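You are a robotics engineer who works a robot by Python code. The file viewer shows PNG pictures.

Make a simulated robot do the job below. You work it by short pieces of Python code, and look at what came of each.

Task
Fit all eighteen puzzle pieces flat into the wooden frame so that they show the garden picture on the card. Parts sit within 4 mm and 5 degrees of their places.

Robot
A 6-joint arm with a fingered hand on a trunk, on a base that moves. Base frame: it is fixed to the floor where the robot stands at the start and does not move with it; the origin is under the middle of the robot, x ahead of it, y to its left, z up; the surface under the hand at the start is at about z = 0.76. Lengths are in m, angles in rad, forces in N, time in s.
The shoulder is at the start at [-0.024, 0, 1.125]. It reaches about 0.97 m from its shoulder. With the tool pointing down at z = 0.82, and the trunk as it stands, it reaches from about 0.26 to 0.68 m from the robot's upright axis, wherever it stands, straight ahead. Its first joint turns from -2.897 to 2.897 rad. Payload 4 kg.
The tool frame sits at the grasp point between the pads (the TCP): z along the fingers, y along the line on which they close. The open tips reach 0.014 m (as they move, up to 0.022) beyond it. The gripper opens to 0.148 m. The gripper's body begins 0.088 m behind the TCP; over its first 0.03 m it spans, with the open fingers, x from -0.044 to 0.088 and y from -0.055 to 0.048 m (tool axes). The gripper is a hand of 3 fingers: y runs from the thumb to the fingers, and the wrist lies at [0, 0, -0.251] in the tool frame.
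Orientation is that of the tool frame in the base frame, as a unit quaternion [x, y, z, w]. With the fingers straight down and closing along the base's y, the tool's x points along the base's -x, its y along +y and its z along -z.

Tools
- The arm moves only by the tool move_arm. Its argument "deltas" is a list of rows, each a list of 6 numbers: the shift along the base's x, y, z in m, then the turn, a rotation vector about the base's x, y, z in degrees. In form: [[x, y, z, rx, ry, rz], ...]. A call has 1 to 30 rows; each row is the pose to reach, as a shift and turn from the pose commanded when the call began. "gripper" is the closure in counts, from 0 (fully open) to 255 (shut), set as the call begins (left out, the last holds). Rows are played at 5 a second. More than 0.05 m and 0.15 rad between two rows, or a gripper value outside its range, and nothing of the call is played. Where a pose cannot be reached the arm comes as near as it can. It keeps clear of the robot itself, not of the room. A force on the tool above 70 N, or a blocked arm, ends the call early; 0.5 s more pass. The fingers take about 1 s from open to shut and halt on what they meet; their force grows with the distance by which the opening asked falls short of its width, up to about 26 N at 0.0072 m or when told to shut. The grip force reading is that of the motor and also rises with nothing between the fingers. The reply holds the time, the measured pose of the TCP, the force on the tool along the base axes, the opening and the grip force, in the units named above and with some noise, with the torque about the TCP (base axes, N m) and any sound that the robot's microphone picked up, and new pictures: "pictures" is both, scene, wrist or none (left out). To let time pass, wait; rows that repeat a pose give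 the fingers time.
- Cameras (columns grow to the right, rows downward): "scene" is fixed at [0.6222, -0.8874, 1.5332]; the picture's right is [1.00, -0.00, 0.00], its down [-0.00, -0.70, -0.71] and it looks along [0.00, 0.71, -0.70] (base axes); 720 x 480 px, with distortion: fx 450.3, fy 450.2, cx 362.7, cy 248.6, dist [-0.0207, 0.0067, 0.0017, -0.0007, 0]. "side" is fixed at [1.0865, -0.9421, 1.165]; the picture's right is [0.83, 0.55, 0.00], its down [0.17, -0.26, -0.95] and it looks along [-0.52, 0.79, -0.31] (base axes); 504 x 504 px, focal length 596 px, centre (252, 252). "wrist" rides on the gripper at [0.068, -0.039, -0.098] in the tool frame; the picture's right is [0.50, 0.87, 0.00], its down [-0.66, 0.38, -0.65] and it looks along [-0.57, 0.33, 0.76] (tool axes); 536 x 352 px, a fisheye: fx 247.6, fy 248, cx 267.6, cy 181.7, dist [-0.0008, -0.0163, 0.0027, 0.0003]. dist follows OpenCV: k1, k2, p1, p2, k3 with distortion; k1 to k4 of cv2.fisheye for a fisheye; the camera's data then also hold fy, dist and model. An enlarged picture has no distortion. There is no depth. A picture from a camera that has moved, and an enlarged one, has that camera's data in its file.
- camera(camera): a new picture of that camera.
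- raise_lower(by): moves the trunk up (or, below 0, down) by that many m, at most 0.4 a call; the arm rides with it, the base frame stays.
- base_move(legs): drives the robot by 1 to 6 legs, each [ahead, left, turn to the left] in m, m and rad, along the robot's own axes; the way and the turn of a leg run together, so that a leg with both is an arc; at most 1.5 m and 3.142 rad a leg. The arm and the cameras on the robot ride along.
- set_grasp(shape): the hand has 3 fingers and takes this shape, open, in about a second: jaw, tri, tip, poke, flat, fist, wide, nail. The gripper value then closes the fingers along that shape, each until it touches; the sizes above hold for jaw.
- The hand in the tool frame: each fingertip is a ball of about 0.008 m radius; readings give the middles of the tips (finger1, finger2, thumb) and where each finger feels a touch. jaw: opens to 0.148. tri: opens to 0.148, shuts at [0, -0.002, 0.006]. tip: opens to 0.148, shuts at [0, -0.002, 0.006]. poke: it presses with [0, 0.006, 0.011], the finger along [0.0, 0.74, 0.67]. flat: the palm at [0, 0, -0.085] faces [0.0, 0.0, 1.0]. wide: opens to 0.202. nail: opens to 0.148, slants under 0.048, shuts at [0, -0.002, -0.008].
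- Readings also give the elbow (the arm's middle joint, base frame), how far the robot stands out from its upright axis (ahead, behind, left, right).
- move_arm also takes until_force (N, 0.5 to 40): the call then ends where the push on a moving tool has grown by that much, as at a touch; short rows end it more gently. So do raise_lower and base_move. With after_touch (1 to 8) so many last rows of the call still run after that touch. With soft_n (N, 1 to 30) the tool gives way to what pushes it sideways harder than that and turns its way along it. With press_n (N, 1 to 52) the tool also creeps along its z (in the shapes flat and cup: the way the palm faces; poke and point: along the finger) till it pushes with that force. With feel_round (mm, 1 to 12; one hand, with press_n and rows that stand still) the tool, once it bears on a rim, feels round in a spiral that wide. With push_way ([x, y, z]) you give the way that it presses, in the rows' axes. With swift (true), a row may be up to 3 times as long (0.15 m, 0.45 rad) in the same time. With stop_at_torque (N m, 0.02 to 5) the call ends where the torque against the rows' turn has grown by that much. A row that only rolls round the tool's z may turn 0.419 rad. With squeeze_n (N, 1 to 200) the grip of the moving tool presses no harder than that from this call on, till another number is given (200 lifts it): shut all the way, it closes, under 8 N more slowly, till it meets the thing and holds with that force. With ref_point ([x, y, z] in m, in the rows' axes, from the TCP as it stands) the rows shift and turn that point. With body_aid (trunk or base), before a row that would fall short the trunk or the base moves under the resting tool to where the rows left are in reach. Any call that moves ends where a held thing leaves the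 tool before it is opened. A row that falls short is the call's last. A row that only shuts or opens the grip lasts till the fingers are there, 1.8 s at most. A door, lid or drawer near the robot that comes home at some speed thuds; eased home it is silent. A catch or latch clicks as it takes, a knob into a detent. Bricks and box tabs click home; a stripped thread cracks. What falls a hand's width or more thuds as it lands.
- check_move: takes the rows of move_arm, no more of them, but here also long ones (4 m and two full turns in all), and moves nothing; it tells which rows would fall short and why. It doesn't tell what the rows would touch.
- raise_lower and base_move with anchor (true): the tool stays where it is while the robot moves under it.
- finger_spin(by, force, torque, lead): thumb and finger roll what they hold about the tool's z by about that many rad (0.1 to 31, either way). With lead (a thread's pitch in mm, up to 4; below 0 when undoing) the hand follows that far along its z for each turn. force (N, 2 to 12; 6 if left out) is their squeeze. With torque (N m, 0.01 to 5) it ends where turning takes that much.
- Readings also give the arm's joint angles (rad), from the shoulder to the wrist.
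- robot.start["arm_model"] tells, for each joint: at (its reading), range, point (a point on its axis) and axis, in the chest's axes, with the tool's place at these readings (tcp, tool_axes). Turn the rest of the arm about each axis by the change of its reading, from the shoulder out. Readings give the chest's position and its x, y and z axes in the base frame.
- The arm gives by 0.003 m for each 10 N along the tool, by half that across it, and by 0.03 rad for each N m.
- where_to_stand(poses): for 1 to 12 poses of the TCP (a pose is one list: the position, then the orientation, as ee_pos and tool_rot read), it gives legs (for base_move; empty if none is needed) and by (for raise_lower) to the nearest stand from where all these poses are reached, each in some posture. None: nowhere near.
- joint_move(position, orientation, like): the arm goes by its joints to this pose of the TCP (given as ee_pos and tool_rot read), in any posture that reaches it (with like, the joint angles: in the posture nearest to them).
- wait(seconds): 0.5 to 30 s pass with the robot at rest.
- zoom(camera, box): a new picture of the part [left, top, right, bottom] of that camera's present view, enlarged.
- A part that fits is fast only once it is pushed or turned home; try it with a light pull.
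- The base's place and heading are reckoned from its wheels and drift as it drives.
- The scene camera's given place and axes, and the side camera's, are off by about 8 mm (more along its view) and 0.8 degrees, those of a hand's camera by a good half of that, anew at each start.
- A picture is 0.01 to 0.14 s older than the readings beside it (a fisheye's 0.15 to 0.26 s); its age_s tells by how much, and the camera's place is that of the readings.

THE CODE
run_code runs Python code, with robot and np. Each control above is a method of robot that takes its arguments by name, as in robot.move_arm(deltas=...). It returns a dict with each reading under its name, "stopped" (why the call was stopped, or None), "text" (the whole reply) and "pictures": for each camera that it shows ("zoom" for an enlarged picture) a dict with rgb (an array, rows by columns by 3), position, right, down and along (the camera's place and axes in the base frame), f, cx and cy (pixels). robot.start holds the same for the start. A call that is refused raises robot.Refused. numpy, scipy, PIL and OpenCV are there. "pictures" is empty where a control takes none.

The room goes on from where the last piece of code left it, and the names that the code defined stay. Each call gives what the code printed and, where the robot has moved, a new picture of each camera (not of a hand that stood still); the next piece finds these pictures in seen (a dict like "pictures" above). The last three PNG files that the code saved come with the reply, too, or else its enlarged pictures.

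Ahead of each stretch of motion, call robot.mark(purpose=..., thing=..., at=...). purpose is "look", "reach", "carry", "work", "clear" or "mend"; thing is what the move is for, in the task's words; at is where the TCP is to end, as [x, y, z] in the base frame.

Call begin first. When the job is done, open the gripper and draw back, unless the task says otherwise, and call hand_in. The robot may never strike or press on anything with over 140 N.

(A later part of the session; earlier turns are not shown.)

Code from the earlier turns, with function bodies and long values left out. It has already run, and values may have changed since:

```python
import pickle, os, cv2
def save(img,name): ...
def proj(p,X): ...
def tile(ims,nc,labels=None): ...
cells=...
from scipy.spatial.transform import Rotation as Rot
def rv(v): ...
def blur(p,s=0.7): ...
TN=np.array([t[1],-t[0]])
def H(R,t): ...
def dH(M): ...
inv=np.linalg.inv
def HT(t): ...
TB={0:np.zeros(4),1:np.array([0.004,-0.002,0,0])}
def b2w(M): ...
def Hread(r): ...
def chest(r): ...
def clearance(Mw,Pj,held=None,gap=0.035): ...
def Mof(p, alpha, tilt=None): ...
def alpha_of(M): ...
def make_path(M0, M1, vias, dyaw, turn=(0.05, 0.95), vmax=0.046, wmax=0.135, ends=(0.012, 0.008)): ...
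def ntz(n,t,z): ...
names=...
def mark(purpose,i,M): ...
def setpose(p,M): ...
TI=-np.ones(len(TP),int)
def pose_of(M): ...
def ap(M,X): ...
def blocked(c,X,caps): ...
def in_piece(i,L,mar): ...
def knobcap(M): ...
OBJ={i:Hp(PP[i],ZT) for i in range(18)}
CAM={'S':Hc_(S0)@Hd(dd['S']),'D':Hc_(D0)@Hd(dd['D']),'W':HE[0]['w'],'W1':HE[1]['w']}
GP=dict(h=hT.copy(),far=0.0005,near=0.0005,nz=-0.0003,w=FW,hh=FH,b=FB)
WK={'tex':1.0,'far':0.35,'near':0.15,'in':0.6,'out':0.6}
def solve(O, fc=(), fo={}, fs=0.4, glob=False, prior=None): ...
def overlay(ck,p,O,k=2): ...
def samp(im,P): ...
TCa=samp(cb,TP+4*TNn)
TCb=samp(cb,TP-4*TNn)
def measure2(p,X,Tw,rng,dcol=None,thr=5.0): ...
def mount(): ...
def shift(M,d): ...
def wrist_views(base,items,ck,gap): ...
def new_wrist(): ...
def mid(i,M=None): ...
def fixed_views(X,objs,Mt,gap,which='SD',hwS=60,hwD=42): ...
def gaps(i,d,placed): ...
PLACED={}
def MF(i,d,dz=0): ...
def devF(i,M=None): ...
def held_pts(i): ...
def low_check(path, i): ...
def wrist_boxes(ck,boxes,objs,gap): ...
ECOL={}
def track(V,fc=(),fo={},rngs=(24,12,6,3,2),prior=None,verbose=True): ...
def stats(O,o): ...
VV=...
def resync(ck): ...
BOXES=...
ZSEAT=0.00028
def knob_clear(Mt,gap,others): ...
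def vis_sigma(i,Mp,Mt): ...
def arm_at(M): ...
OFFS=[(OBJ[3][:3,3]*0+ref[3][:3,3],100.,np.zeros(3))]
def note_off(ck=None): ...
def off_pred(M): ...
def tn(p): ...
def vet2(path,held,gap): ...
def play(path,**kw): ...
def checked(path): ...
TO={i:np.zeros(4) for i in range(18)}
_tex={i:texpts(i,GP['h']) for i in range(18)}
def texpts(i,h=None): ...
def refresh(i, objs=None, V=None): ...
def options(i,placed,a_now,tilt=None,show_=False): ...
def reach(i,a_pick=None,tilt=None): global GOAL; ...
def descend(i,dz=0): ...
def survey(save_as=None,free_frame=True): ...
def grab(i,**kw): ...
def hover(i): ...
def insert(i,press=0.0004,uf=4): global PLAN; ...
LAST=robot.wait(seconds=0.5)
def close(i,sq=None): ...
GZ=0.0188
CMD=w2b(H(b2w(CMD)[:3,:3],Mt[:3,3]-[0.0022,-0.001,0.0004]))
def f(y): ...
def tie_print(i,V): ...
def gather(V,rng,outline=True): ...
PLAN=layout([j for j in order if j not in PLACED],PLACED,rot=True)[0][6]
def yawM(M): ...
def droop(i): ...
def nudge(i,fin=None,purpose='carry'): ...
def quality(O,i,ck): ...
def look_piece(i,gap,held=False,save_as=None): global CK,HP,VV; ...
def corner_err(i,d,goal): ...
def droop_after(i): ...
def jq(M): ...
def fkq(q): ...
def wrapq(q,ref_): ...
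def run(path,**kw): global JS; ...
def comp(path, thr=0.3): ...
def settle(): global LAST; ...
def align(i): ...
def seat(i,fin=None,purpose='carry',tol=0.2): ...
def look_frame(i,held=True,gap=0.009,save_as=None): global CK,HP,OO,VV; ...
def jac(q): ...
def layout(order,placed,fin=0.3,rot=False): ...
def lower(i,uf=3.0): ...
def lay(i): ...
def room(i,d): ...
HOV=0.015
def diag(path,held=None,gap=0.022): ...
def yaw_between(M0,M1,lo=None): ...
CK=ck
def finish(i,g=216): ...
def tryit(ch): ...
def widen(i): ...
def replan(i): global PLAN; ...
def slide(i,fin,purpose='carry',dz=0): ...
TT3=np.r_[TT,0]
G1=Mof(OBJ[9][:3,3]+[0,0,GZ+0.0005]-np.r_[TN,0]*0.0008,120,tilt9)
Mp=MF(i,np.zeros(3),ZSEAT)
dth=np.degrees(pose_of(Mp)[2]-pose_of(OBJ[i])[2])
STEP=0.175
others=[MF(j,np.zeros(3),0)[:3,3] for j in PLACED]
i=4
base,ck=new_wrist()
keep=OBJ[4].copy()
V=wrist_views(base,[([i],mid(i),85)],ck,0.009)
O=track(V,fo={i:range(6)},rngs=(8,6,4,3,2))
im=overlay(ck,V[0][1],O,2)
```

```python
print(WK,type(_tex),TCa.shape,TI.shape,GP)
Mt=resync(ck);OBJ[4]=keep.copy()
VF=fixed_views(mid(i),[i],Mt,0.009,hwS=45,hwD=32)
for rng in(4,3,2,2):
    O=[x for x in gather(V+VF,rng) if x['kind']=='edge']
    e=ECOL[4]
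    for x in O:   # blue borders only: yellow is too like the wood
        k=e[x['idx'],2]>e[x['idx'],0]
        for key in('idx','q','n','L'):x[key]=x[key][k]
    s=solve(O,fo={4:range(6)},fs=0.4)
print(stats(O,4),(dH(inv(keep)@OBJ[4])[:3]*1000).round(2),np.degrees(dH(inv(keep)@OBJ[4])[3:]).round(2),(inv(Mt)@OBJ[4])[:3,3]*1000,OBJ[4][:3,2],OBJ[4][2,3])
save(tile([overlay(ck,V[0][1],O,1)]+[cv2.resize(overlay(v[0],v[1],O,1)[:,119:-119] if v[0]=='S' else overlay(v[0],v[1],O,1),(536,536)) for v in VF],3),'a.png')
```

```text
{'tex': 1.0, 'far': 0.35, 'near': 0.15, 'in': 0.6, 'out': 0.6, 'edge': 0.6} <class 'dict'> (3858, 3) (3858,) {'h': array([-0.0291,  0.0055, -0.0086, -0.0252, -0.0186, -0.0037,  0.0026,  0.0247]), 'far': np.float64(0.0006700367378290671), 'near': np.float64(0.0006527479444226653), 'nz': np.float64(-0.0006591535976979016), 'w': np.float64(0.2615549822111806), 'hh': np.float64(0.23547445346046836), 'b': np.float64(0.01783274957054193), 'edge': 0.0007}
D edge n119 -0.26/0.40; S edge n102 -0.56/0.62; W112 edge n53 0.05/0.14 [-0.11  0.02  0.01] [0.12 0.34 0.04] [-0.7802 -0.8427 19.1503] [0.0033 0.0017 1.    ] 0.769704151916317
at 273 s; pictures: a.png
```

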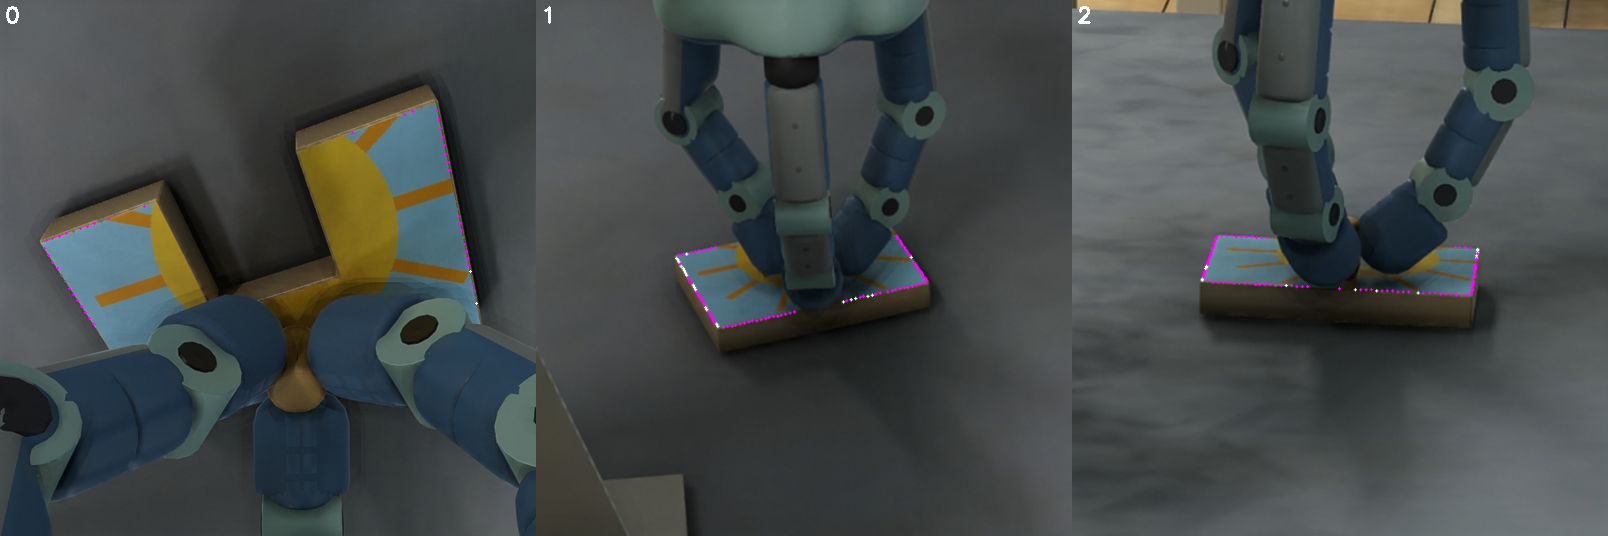

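```python
def new_tex(i,ck,p,caps,keep_old=False):
    global TCa,TCb,TI
    pc=setpose(p,CAM[ck]);M=OBJ[i];b=blur(p);lab=cv2.GaussianBlur(p['rgb'],(0,0),1.0)
    E=cv2.Canny(lab,40,90,L2gradient=True);ys,xs=np.nonzero(E);q=np.c_[xs,ys].astype(float)
    gx=cv2.Sobel(cv2.GaussianBlur(b,(0,0),1.2),cv2.CV_32F,1,0);gy=cv2.Sobel(cv2.GaussianBlur(b,(0,0),1.2),cv2.CV_32F,0,1)
    def back(q):
        d=np.c_[(q[:,0]-p['cx'])/p['f'],(q[:,1]-p['cy'])/p['f'],np.ones(len(q))];A=inv(M)@CAM[ck];d=d@A[:3,:3].T;o=A[:3,3];return o+d*(-o[2]/d[:,2])[:,None]
    L=back(q);k=in_piece(i,L,-0.0022)&(np.linalg.norm(L[:,:2],axis=1)>0.009)
    k&=~blocked(pc['position'],ap(M,L),[(A,B,r_+0.001) for A,B,r_ in caps]+[knobcap(M)])
    q=q[k];xs,ys=xs[k],ys[k];a=(gx[ys,xs]**2).sum(1);c=(gy[ys,xs]**2).sum(1);bb=(gx[ys,xs]*gy[ys,xs]).sum(1);th=0.5*np.arctan2(2*bb,a-c)
    t=np.c_[-np.sin(th),np.cos(th)];L=back(q);T=back(q+t)-L;T/=np.linalg.norm(T,axis=1)[:,None]
    q2,n,ok=measure2(pc,ap(M,L),T@M[:3,:3].T,1.5,None,thr=10);L=back(q2)
    ca=samp(b,q2+n*3);cb=samp(b,q2-n*3);ok&=np.linalg.norm(ca-cb,axis=1)>45
    sel=[]
    for j in np.nonzero(ok)[0]:
        if all(np.linalg.norm(L[j]-L[m])>0.0011 for m in sel):sel.append(j)
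    L,T,ca,cb=L[sel],T[sel],ca[sel],cb[sel];L[:,2]=0
    o=TI!=i;TCa=np.r_[TCa[o],ca];TCb=np.r_[TCb[o],cb];TI=np.r_[TI[o],np.full(len(L),i)];_tex[i]=(L,T);TO[i]=np.zeros(4)
    return len(L)
old4=(_tex[4],TO[4].copy(),TCa.copy(),TCb.copy(),TI.copy())
print(new_tex(4,ck,V[0][1],V[0][3]))
k2=OBJ[4].copy();O=track(V+VF,fo={4:range(6)},rngs=(4,3,2));print(stats(O,4),(dH(inv(k2)@OBJ[4])[:3]*1000).round(2),np.degrees(dH(inv(k2)@OBJ[4])[3:]).round(2))
save(tile([overlay(ck,V[0][1],O,1)]+[cv2.resize(overlay(v[0],v[1],O,1)[:,119:-119] if v[0]=='S' else overlay(v[0],v[1],O,1),(536,536)) for v in VF],3),'a.png')
```

```text
98
fit 0.16 581
D tex n80 0.07/0.25; D edge n129 -0.17/0.50; S tex n53 -0.19/0.35; S edge n109 -0.57/0.74; W112 tex n98 -0.01/0.06; W112 edge n106 0.01/0.34 [-0.01 -0.02  0.  ] [-0.2   0.03 -0.09]
at 273 s; pictures: a.png
```

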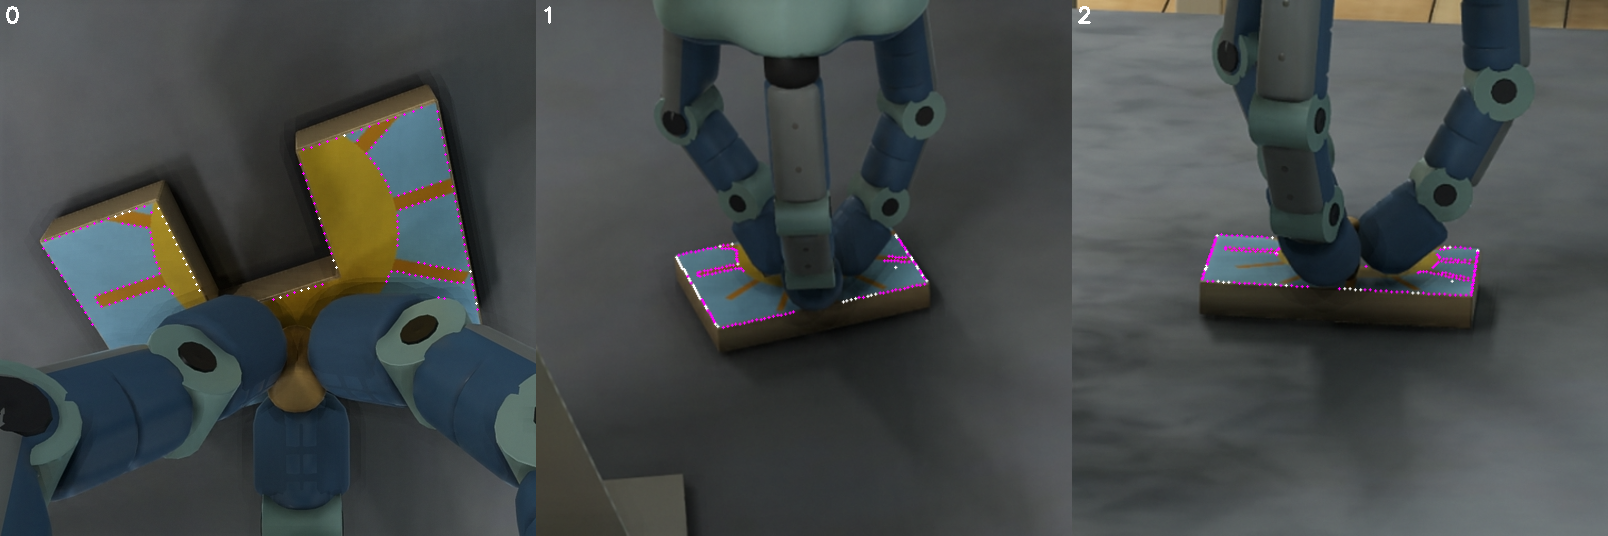

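```python
HP=inv(resync(ck))@OBJ[4];CK=ck;OFFS.pop();replan(4);print(PLAN)
Mend=MF(4,PLAN['ins'],HOV)@inv(HP);M0=b2w(CMD);Mm=H(Mend[:3,:3],ntz(0.595,-0.40,0.862))
vs=[M0[:3,3]+[0,0,0.032],M0[:3,3]+[0,0,0.066]+np.r_[TN,0]*0.004,ntz(0.615,-0.05,0.868),ntz(0.615,-0.25,0.866)]
path=make_path(M0,Mm,vs,yaw_between(M0,Mm),turn=(0.1,0.95),ends=(0.008,0.014),vmax=0.048);print(len(path),vet2(path,held_pts(4),0.012),low_check(path,4));ok,ce,cw=vet2(path,held_pts(4),0.012)
assert ok and ce>0.045;checked(path)
mark('carry',4,shift(Mend,[0,0,-HOV]));r=play(path)
if not r['stopped']:
    LA=LAST;CA=CMD.copy()
    r=robot.base_move(legs=[[0,-STEP,0]]);LAST=r;print(r['text'])
```

```text
{'fin': array([ 0.2532,  0.1649, -0.    ]), 'ins': array([0.3066, 0.1678, 0.0018]), 'c': np.float64(0.4625399918348848)}
16 (np.True_, np.float64(0.06264590981283308), np.float64(0.16367367707591413)) 9
t 276.9 stopped None read-cmd mm [-1.4 -1.3  1.6] deg [-0.08 -0.15 -0.34] F [-0.2, 0.5, -0.1] gap 0.0082 grip 10.1 trunk [-0.275, 0.042]
clock: 279.2
ee_pos: [0.7579, -0.3214, 0.8616]
tool_rot: [0.874, 0.485, -0.004, -0.005]
ft_force: [-0.5, 0.2, -0.5]
wrist_torque: [0.0, -0.03, 0.0]
finger_gap: 0.0083
grip_force: 10.2
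shape: jaw
fingertips: [[0.0086, 0.0056, 0.0058], [-0.0098, 0.0066, 0.0067], [0.0004, -0.012, 0.0052]]
touch: [[0.0047, 0.0023, 0.0062], [-0.0067, 0.0017, 0.0056], [0.0002, -0.0067, 0.005]]
joint angles: [0.469, 0.75, 0.0, 1.515, 0.091, 0.771, 0.394]
elbow: [0.4965, -0.2841, 1.3393]
trunk travel left (down, up): [-0.275, 0.042]
robot x, y, heading: [0.2124, -0.2546, 0.372]
stands out: [0.549, 0.278, 0.347, 0.315]
chest position: [0.1601, -0.2764, 1.1309]
chest axes: [[0.9246, 0.3573, -0.1322], [-0.3605, 0.9328, -0.0006], [0.1231, 0.0482, 0.9912]]
at 279 s; pictures: scene, wrist, side
```

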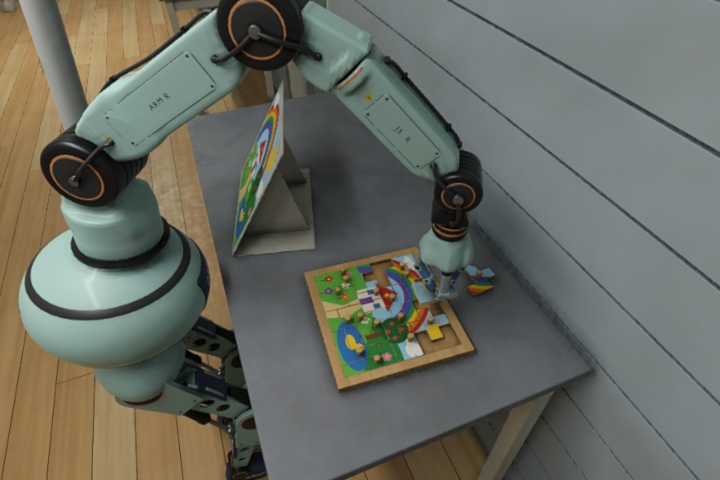

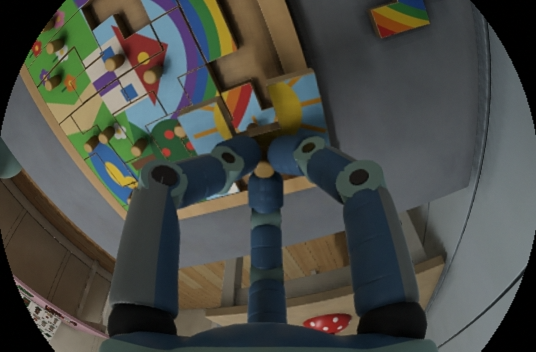

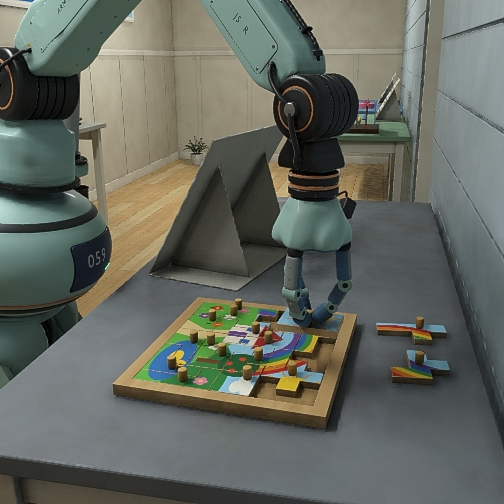

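```python
def Hb(r): x,y,h=r['robot x, y, heading'];return H(rv([0,0,h]),[x,y,0])
cA=H(chest(LA)[1],chest(LA)[0]);cB=H(chest(LAST)[1],chest(LAST)[0]);Dl=Hb(LAST)@inv(Hb(LA));print(dH(Dl).round(4),dH(cB@inv(cA)).round(4))
CMD=Dl@CA;print('read-cmd',((Hread(LAST)[:3,3]-CMD[:3,3])*1000).round(1),np.degrees(dH(Hread(LAST)@inv(CMD))[3:]).round(2))
OFFS_A=list(OFFS);offA=off_pred(b2w(CA));CHEST=chest(LAST)
ST=2;TB[2]=TB[1].copy();sh=b2w(CMD)[:3,3]-b2w(CA)[:3,3];OFFS=[(p+sh,a,e) for p,a,e in OFFS_A]
base,ck=new_wrist();CK=ck;C=b2w(CMD);Tm=CAM[ck]@inv(mount());CAM[ck][:3,3]+=C[:3,3]+offA-Tm[:3,3];C0_=CAM[ck].copy()
OBJ[4]=resync(ck)@HP
VW=wrist_boxes(ck,BOXES,['F']+list(PLACED),0.009)
O=track(VW,fc=[ck],rngs=(24,18,9,4,2.5));print(((CAM[ck][:3,3]-C0_[:3,3])*1000).round(2),np.degrees(dH(CAM[ck]@inv(C0_))[3:]).round(2))
print([(j,)+tuple(map(int,quality(O,j,ck))) for j in PLACED])
save(tile([overlay(ck,v[1],O,1) for v in VW[:3]],3),'a.png')
```

```text
[ 0.0617 -0.1584  0.      0.      0.      0.003 ] [ 0.0625 -0.1606  0.0016 -0.0007 -0.0002 -0.0004]
read-cmd [-0.9 -5.5  0.7] [-0.14 -0.05 -0.36]
fit 0.14 3744
[ 0.75 -8.52  0.43] [ 0.05  0.05 -0.09]
[(3, 72, 72), (2, 0, 0), (6, 40, 40), (16, 200, 206), (8, 204, 204), (1, 101, 101), (0, 8, 45), (15, 94, 94), (7, 202, 202), (5, 21, 21), (17, 163, 163), (9, 0, 0), (10, 117, 117), (11, 67, 67), (12, 267, 267)]
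at 279 s; pictures: a.png
```

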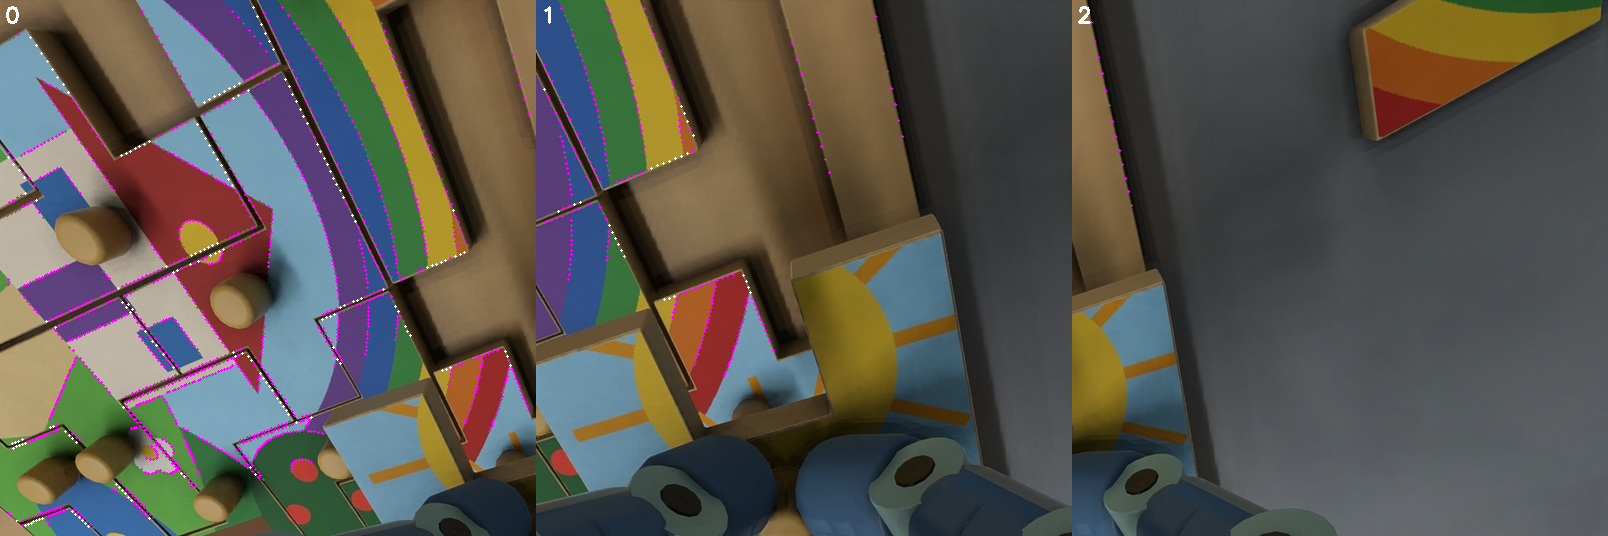

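```python
Mmeas=resync(ck)
rs=[robot.check_move(deltas=[[0,0,0,0,0,0]]) for _ in range(1)];print(rs[0]['text'],list(rs[0].keys()))
rc=robot.camera(camera='wrist');print(list(rc.keys()))
Dc=dH(cB@inv(cA));Dc2=H(rv([0,0,-0.0004]),cB[:3,3]-rv([0,0,-0.0004])@cA[:3,3]);Dc2[2,3]=0
CMD=Dc2@CA;print('read-cmd',((Hread(LAST)[:3,3]-CMD[:3,3])*1000).round(1),np.degrees(dH(Hread(LAST)@inv(CMD))[3:]).round(2))
print('fingertips by CMD',ap(CMD,np.array(LAST['fingertips'])).round(4))
print('meas-cmd-off',((Mmeas[:3,3]-b2w(CMD)[:3,3]-offA)*1000).round(2),np.degrees(dH(Mmeas@inv(b2w(CMD)))[3:]).round(2),offA*1000)
```

```text
every row is in reach
fingertips at the last pose, as now bent (base frame): [[0.767, -0.317, 0.856], [0.758, -0.333, 0.856], [0.748, -0.315, 0.858]] ['stopped', 'text', 'every row is in reach', 'fingertips at the last pose, as now bent (base frame)', 'pictures']
['stopped', 'text', 'taken', 'pictures']
read-cmd [-0.9 -1.6  0.7] [-0.14 -0.05 -0.16]
fingertips by CMD [[ 0.7681 -0.3154  0.855 ]
 [ 0.7592 -0.3315  0.8541]
 [ 0.7488 -0.3131  0.8558]]
meas-cmd-off [ 0.54 -4.55  0.36] [-0.06 -0.07 -0.34] [ 2.305  -0.5635  0.9802]
at 279 s; pictures: scene, wrist, side
```

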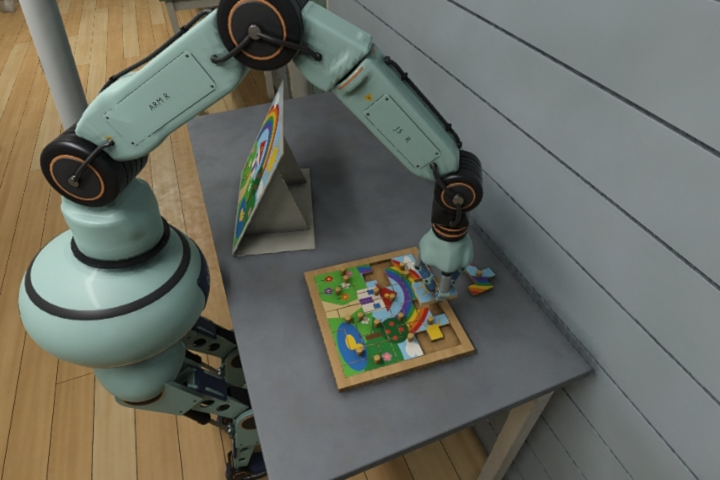

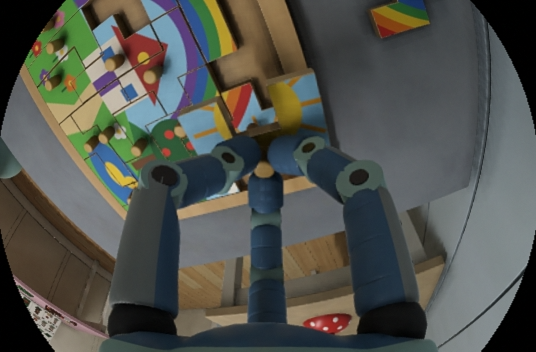

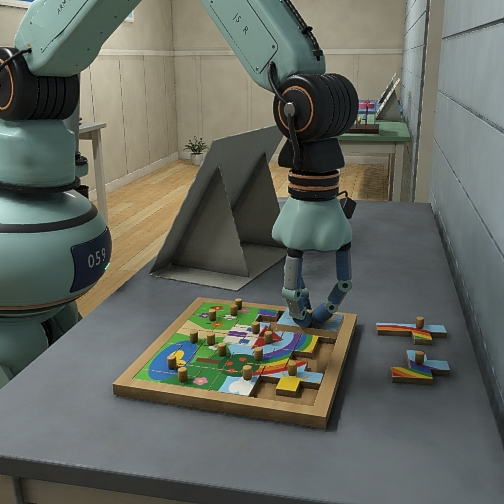

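```python
est=[]
for k in range(10):
    dl=[0.0001*k]*3;t_=np.array(robot.check_move(deltas=[dl+[0,0,0]])['fingertips at the last pose, as now bent (base frame)']);est.append(t_.mean(0)-dl)
dlt=np.mean(est,0)-ap(CMD,np.array(LAST['fingertips'])).mean(0);print('check - CMD',(dlt*1000).round(2))
Mchk=inv(HT(TB[1]))@shift(G1,-np.array([0.001,0.0,0.0011]));print('piece 9 case',(np.array([[0.797,0.136,0.783],[0.81,0.105,0.782],[0.777,0.11,0.78]]).mean(0)-ap(Mchk,np.array([[0,-0.0003,0.0055]]))[0])*1000)
```

```text
check - CMD [-1.03 -1.91  1.89]
piece 9 case [-0.6648 -0.6046  1.1013]
at 279 s; pictures: scene, wrist, side
```

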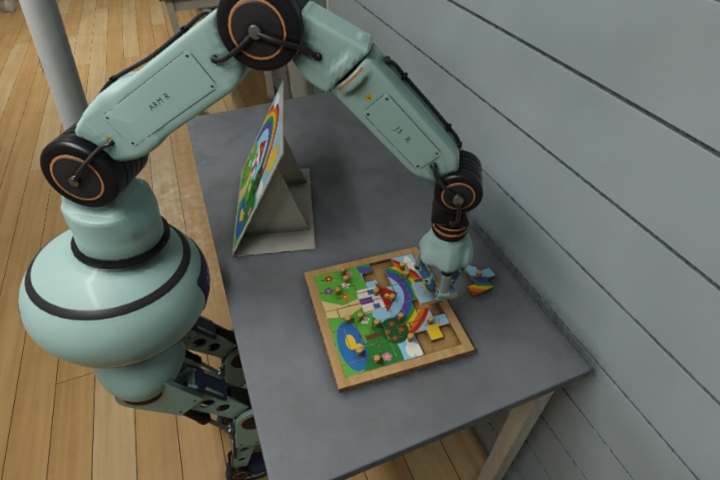

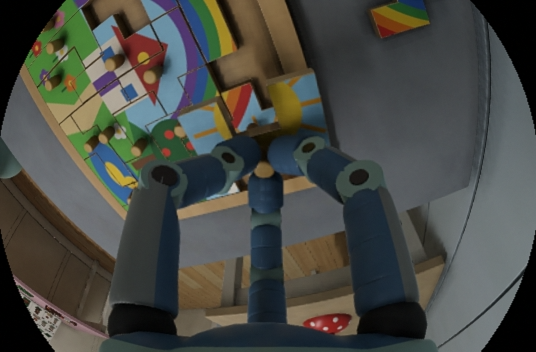

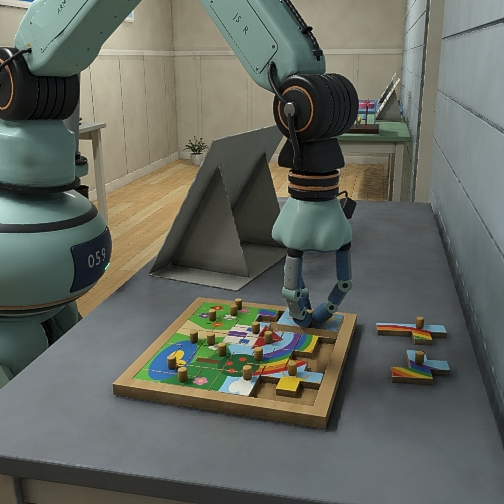

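```python
e=Mmeas[:3,3]-b2w(CMD)[:3,3]-offA;TB[2][:2]+=e[:2];OFFS=[(p+[e[0],e[1],0],a,x) for p,a,x in OFFS]
print('rest',((Mmeas[:3,3]-b2w(CMD)[:3,3]-off_pred(b2w(CMD)))*1000).round(2))
OBJ[4]=Mmeas@HP;Vh=wrist_views(base,[([4],mid(4),85)],ck,0.009)+fixed_views(mid(4),[4],Mmeas,0.009)
O=track(Vh,fo={4:range(6)},rngs=(10,6,3,2));hp=inv(Mmeas)@OBJ[4];d=dH(inv(HP)@hp);print(stats(O,4),'change in hand',(d[:3]*1000).round(2),np.degrees(d[3:]).round(2));HP=hp
replan(4);M1=MF(4,PLAN['ins'],HOV)@inv(HP);M1=shift(M1,-off_pred(M1));M0=b2w(CMD)
Re=Mmeas[:3,:3]@M0[:3,:3].T;M1[:3,:3]=rv(-0.6*Rot.from_matrix(Re).as_rotvec())@M1[:3,:3]
print('hand tilt',np.degrees(np.arccos(-M1[2,2])))
path=make_path(M0,M1,[M1[:3,3]+[0,0,0.041]+(M0[:3,3]-M1[:3,3])*[0.22,0.22,0],M1[:3,3]+[0,0,0.02]],yaw_between(M0,M1),turn=(0,0.7),ends=(0.014,0.004))
print(len(path),low_check(path,4),vet2(path,held_pts(4),0.012));assert low_check(path,4)>0.008;checked(path)
mark('carry',4,shift(M1,[0,0,-HOV]));r=run(path)
if not r['stopped']:
    settle();d=look_frame(4,save_as='a.png');note_off();print(gaps(4,d,PLACED))
```

```text
rest [-0.01  0.01  0.36]
fit 0.21 457
D tex n58 -0.15/0.25; D edge n113 -0.04/0.72; S tex n12 1.11/1.58; S edge n70 0.03/0.72; W113 tex n96 -0.00/0.08; W113 edge n102 0.25/0.69 change in hand [-0.21 -0.02  0.48] [-0.04 -0.11 -1.49]
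hand tilt 0.9531904273412617
5 0.027138416602441998 (np.True_, np.float64(0.20610785719149455), np.float64(0.1872876985662874))
t 280.5 stopped None read-cmd mm [ 0.9 -3.1  2.1] deg [ 0.07 -0.02 -0.09] F [0.5, -0.9, 0.1] gap 0.0083 grip 10.3 trunk [-0.275, 0.042]
fit 0.16 4381
change in hand mm [ 0.33 -0.07 -0.83] deg [ 0.    0.04 -0.04]
piece 4 dev mm [-0.14  0.13] yaw deg 0.00 z 14.17 tilt [-0.04  0.1 ] | tool-cmd [2.45 0.12 1.11] [-0.14  0.03 -0.26]
    [('W114', 164, 196), ('S', 29, 34), ('D', 41, 48)]
{(15, 'L'): 0.13, (15, 'D'): 0.4, ('F', 'U'): 0.88, ('F', 'R'): 1.19, (0, 'D'): 1.22, (15, 'U'): 0.56}
at 281 s; pictures: scene, wrist, side, a.png
```

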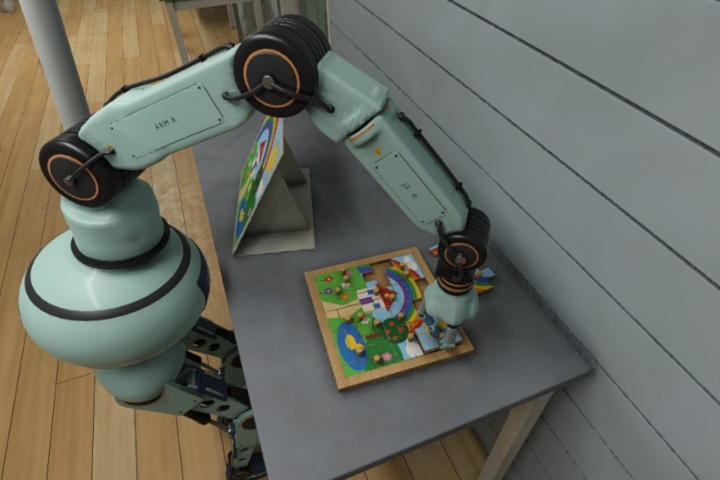

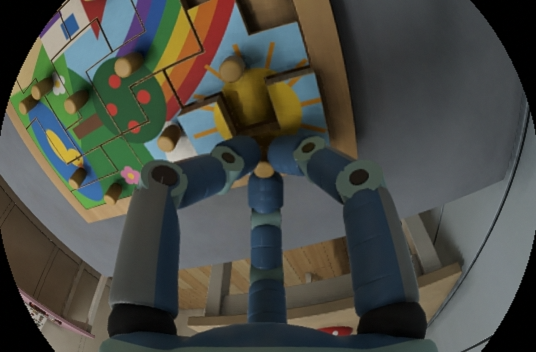

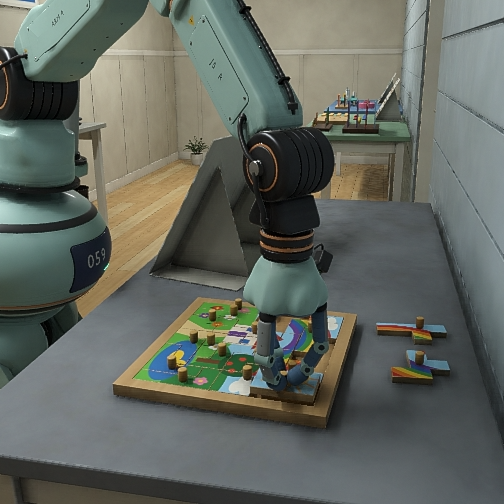

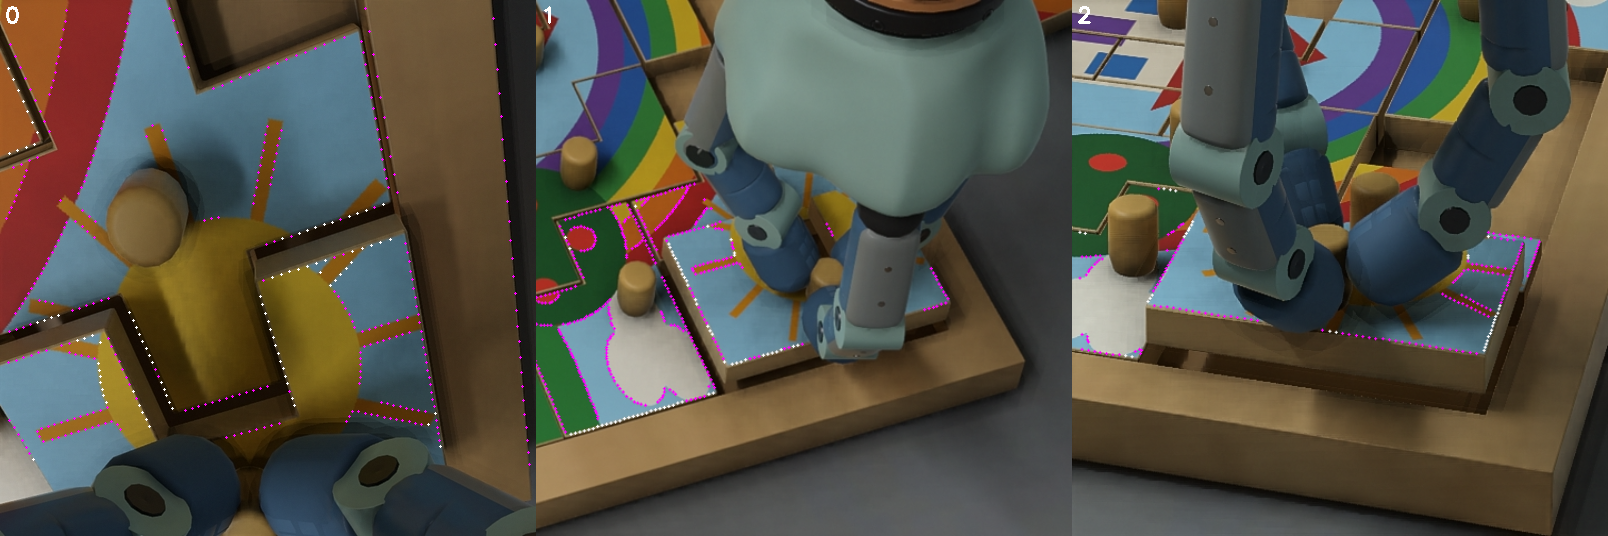

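```python
def cross(i):
    keep=OBJ[i].copy()
    for nm,sel in(('wrist',lambda v:v[0][0]=='W'),('fixed',lambda v:v[0] in'SD'),('S+W',lambda v:v[0]!='D'),('D+W',lambda v:v[0]!='S')):
        OBJ[i]=keep.copy();O=track([(a,b,[i],d) for a,b,c,d in VV if sel((a,))],fo={i:range(6)},rngs=(3,2),verbose=False);d,z,t=devF(i)
        print(nm,d[:2].round(2),'%.2f'%np.degrees(d[2]),'z %.2f'%z,t.round(2),((inv(resync(CK))@OBJ[i])[:3,3]*1000).round(2),stats(O,i))
    OBJ[i]=keep
d=look_frame(4);cross(4);print(stats(OO,15),stats(OO,0),stats(OO,'F'))
save(overlay(CK,VV[1][1],OO,2),'a.png')
```

```text
fit 0.16 4380
change in hand mm [0.   0.   0.01] deg [ 0.   -0.03  0.  ]
piece 4 dev mm [-0.14  0.13] yaw deg 0.01 z 14.19 tilt [-0.07  0.09] | tool-cmd [2.45 0.12 1.11] [-0.14  0.03 -0.26]
    [('W115', 167, 196), ('S', 30, 34), ('D', 41, 48)]
wrist [-0.39  0.25] 0.30 z 14.79 [-0.23 -0.54] [-0.69 -0.95 18.89] W115 tex n192 0.01/0.09; W115 edge n177 -0.16/0.47
fixed [-0.36  0.23] 0.74 z 13.96 [0.33 0.65] [-0.72 -0.93 19.71] D tex n44 -0.13/0.13; D edge n105 0.16/0.44; S tex n35 0.01/0.17; S edge n81 -0.43/0.71
S+W [-0.31  0.23] 0.31 z 14.62 [-0.24 -0.54] [-0.75 -0.9  19.05] S tex n34 -0.04/0.26; S edge n82 -0.43/0.69; W115 tex n192 -0.00/0.11; W115 edge n176 -0.32/0.50
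D+W [-0.15  0.13] -0.03 z 14.21 [-0.02  0.16] [-0.93 -0.84 19.47] D tex n44 -0.21/0.21; D edge n104 -0.23/0.45; W115 tex n192 -0.15/0.20; W115 edge n172 -0.42/0.57
D edge n20 -0.45/0.45; S tex n32 0.01/0.07; S edge n28 -0.38/0.38; W115 tex n217 -0.07/0.15; W115 edge n251 0.00/0.39 D tex n27 -0.10/0.10; D edge n17 -0.49/0.54; S tex n160 0.01/0.08; S edge n155 0.09/0.24; W115 tex n157 0.02/0.10; W115 edge n139 -0.01/0.31 W115 in n102 -0.56/0.56; W115 out n150 -0.04/0.15
at 281 s; pictures: a.png
```

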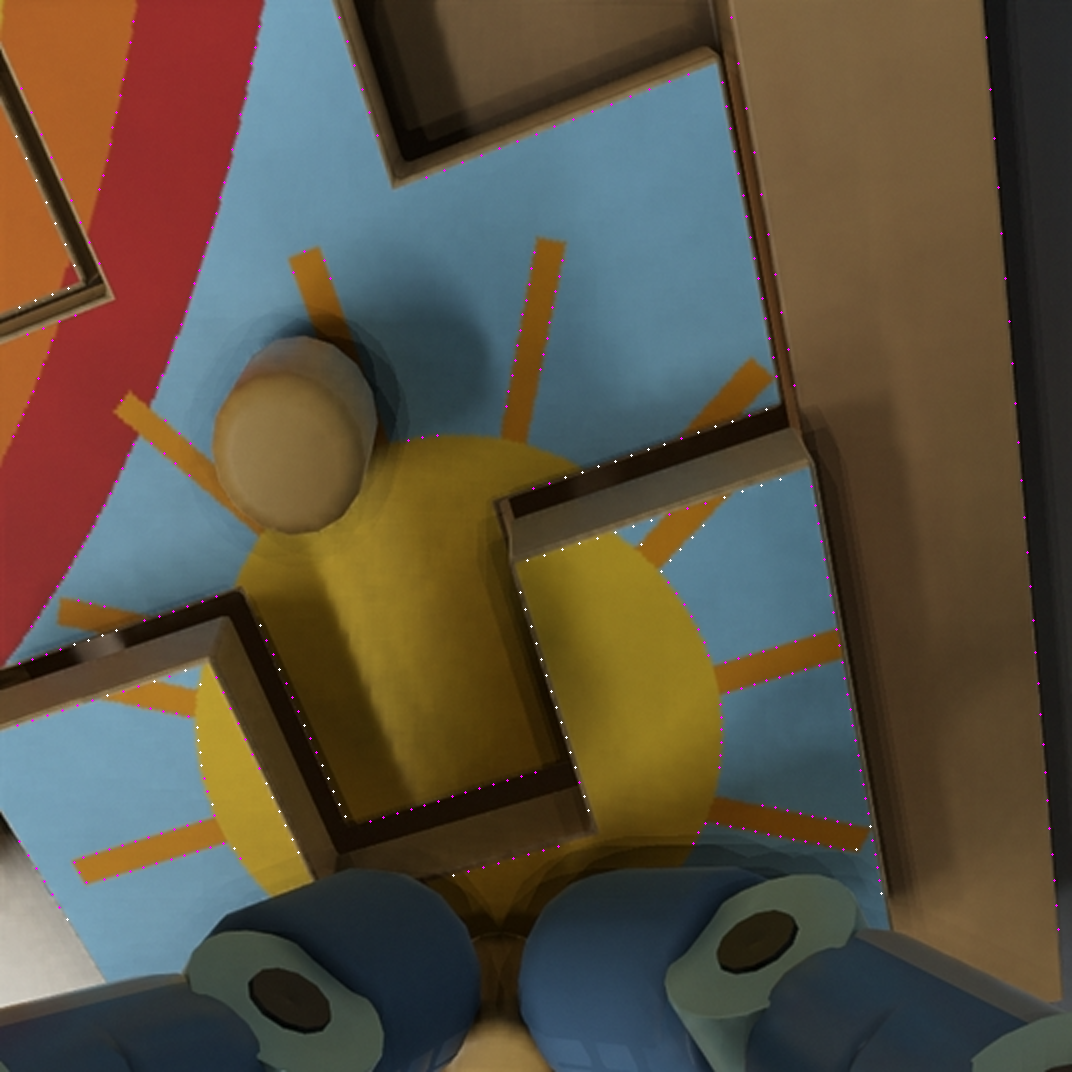

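```python
def refit(i,wD=0.35):
    # joint fit with the side camera's far, flat view weighted down
    global HP,OO
    for rng in(3,2):
        O=gather([(a,b,[i],d) for a,b,c,d in VV],rng)
        for x in O:
            if x['ck']=='D':x['w']=x.get('w',1)*wD
        solve(O,fo={i:range(6)},fs=0.4)
    HP=inv(resync(CK))@OBJ[i];d,z,t=devF(i);print('refit',d[:2].round(2),'%.2f'%np.degrees(d[2]),'z %.2f'%z,t.round(2),gaps(i,d,PLACED));return d
d=refit(4);replan(4);PLAN['ins']=np.array([0.28,0.2,0.0035]);PLAN['fin']=PLAN['ins'].copy();print(gaps(4,PLAN['ins'],PLACED))
r=align(4);cross(4);d=refit(4)
```

```text
refit [-0.16  0.15] 0.05 z 14.36 [-0.41  0.04] {(15, 'L'): 0.13, (15, 'D'): 0.4, ('F', 'U'): 0.85, ('F', 'R'): 1.18, (0, 'D'): 1.26, (15, 'U'): 0.57}
{(15, 'L'): 0.67, (15, 'D'): 0.41, ('F', 'U'): 0.77, ('F', 'R'): 0.64, (0, 'D'): 1.32, (15, 'U'): 0.63}
t 281.7 stopped None read-cmd mm [-0.4 -1.7  1.2] deg [ 0.07 -0.02 -0.24] F [-0.1, -0.4, -0.2] gap 0.0083 grip 9.8 trunk [-0.275, 0.042]
fit 0.17 4324
change in hand mm [-0.05 -0.05 -0.22] deg [-0.33  0.4   0.28]
piece 4 dev mm [-0.21  0.14] yaw deg 0.33 z 11.73 tilt [-0.01  0.37] | tool-cmd [2.32 0.5  1.26] [-0.14  0.02 -0.41]
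    [('W116', 162, 196), ('S', 33, 34), ('D', 43, 47)]
aligned {(15, 'L'): 0.27, (15, 'D'): 0.32, ('F', 'U'): 0.8, ('F', 'R'): 1.04, (0, 'D'): 1.17, (15, 'U'): 0.77}
wrist [-0.46  0.27] 0.73 z 12.40 [-0.37 -0.47] [-0.65 -1.01 18.87] W116 tex n192 0.01/0.07; W116 edge n175 -0.17/0.41
fixed [-0.4   0.25] 0.69 z 11.48 [0.37 0.61] [-0.71 -0.97 19.79] D tex n45 -0.08/0.11; D edge n105 0.11/0.40; S tex n34 0.02/0.16; S edge n81 -0.83/1.05
S+W [-0.43  0.26] 0.73 z 12.30 [-0.31 -0.47] [-0.68 -1.   18.97] S tex n34 0.02/0.18; S edge n74 -0.68/0.90; W116 tex n192 0.01/0.09; W116 edge n176 -0.21/0.43
D+W [-0.19  0.14] 0.34 z 11.73 [-0.05  0.35] [-0.93 -0.9  19.54] D tex n44 -0.18/0.21; D edge n105 -0.20/0.52; W116 tex n194 -0.18/0.23; W116 edge n173 -0.42/0.59
refit [-0.23  0.15] 0.37 z 11.94 [-0.43  0.32] {(15, 'L'): 0.27, (15, 'D'): 0.32, ('F', 'U'): 0.78, ('F', 'R'): 1.04, (0, 'D'): 1.15, (15, 'U'): 0.79}
at 282 s; pictures: scene, wrist, side, a.png
```

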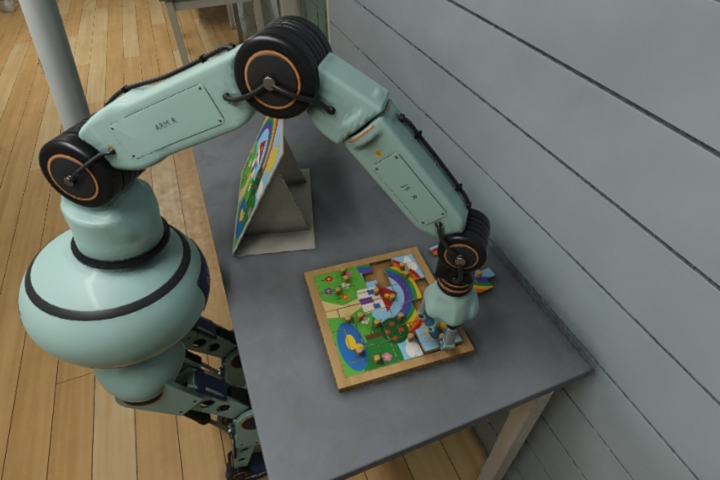

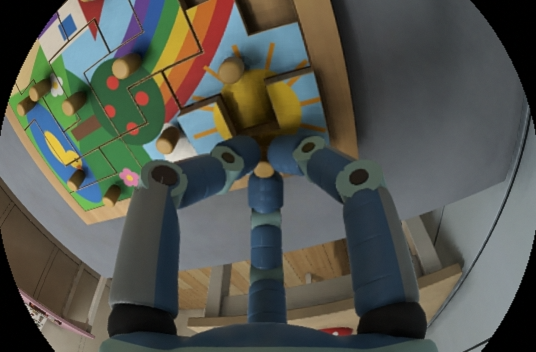

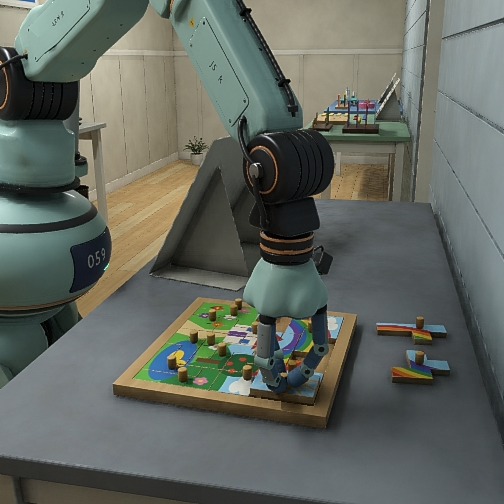

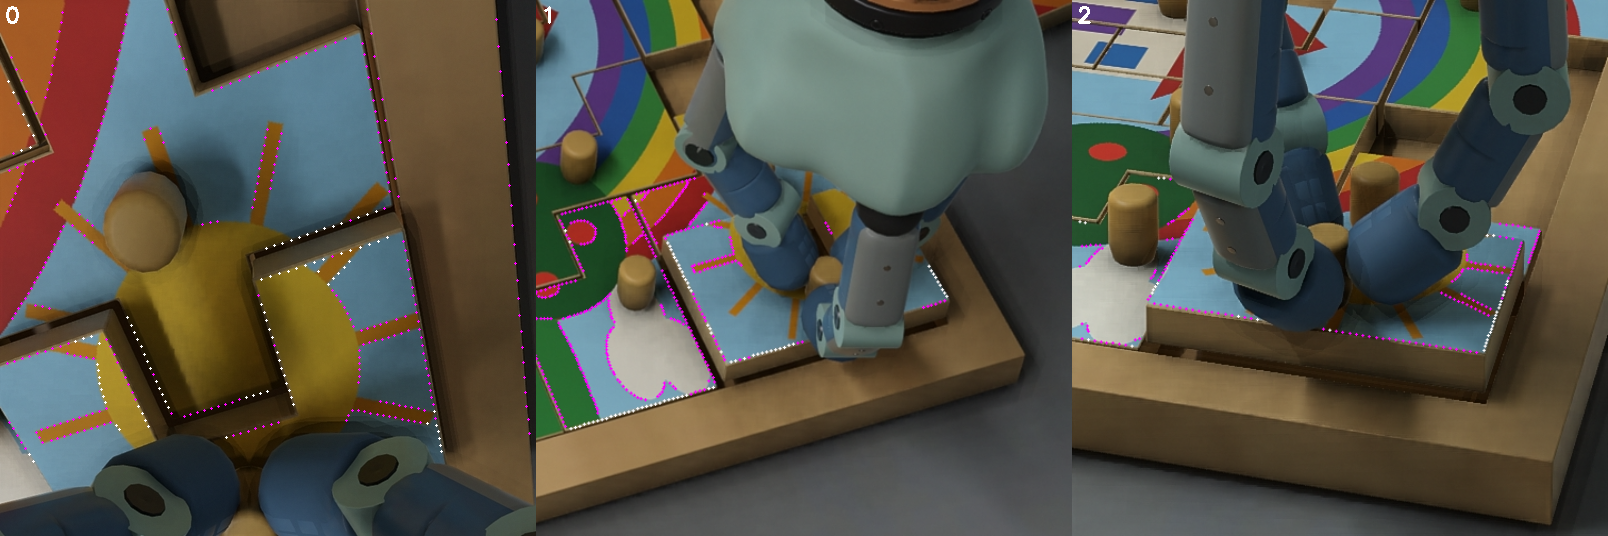

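```python
def move_by(i,dx,dy,dyaw,dz,purpose='carry',rows=2):
    # shift the held piece about its knob, in the frame's axes (mm, deg)
    C=b2w(CMD);K=OBJ[i][:3,3];Mt=resync(CK);R=rv([0,0,np.radians(dyaw)]);v=OBJ['F'][:3,:3]@np.array([dx,dy,0])*1e-3+[0,0,dz*1e-3]
    M=H(R@C[:3,:3],C[:3,3]+R@(Mt[:3,3]-K)+K+v-Mt[:3,3]);mark(purpose,i,M);r=run([M]*rows,until_force=4);return r
print(MF(4,np.array([1.,0,0]),0)[:3,3]-MF(4,np.zeros(3),0)[:3,3],OBJ['F'][:3,0])
r=move_by(4,0.55,0,-0.55,-0.3,rows=3)
d=look_frame(4,save_as='a.png');cross(4)
```

```text
[ 0.0003 -0.001   0.    ] [ 0.2944 -0.9557  0.    ]
t 283.0 stopped None read-cmd mm [ 0.5 -1.5  2.6] deg [-0.09  0.02 -0.2 ] F [0.6, 0.2, 0.1] gap 0.0083 grip 10.3 trunk [-0.275, 0.042]
fit 0.17 4324
change in hand mm [-0.   -0.01 -0.14] deg [-0.01  0.4  -0.03]
piece 4 dev mm [ 0.75 -0.11] yaw deg -0.15 z 10.67 tilt [-0.02  0.34] | tool-cmd [2.2  0.01 0.43] [-0.14  0.02 -0.35]
    [('W117', 165, 196), ('S', 33, 34), ('D', 43, 48)]
wrist [0.52 0.02] 0.24 z 11.27 [-0.35 -0.47] [-0.65 -1.02 18.87] W117 tex n192 0.01/0.08; W117 edge n175 -0.16/0.43
fixed [ 0.56 -0.03] 0.19 z 10.43 [0.34 0.58] [-0.7  -1.01 19.71] D tex n44 -0.13/0.13; D edge n103 0.27/0.51; S tex n34 0.00/0.17; S edge n82 -0.72/0.98
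S+W [0.54 0.01] 0.24 z 11.20 [-0.28 -0.48] [-0.67 -1.01 18.95] S tex n34 -0.02/0.14; S edge n78 -0.76/0.85; W117 tex n192 0.01/0.08; W117 edge n176 -0.24/0.41
D+W [ 0.76 -0.11] -0.13 z 10.68 [-0.09  0.31] [-0.9  -0.92 19.47] D tex n44 -0.23/0.23; D edge n103 -0.19/0.42; W117 tex n194 -0.17/0.22; W117 edge n174 -0.42/0.59
at 283 s; pictures: scene, wrist, side, a.png
```

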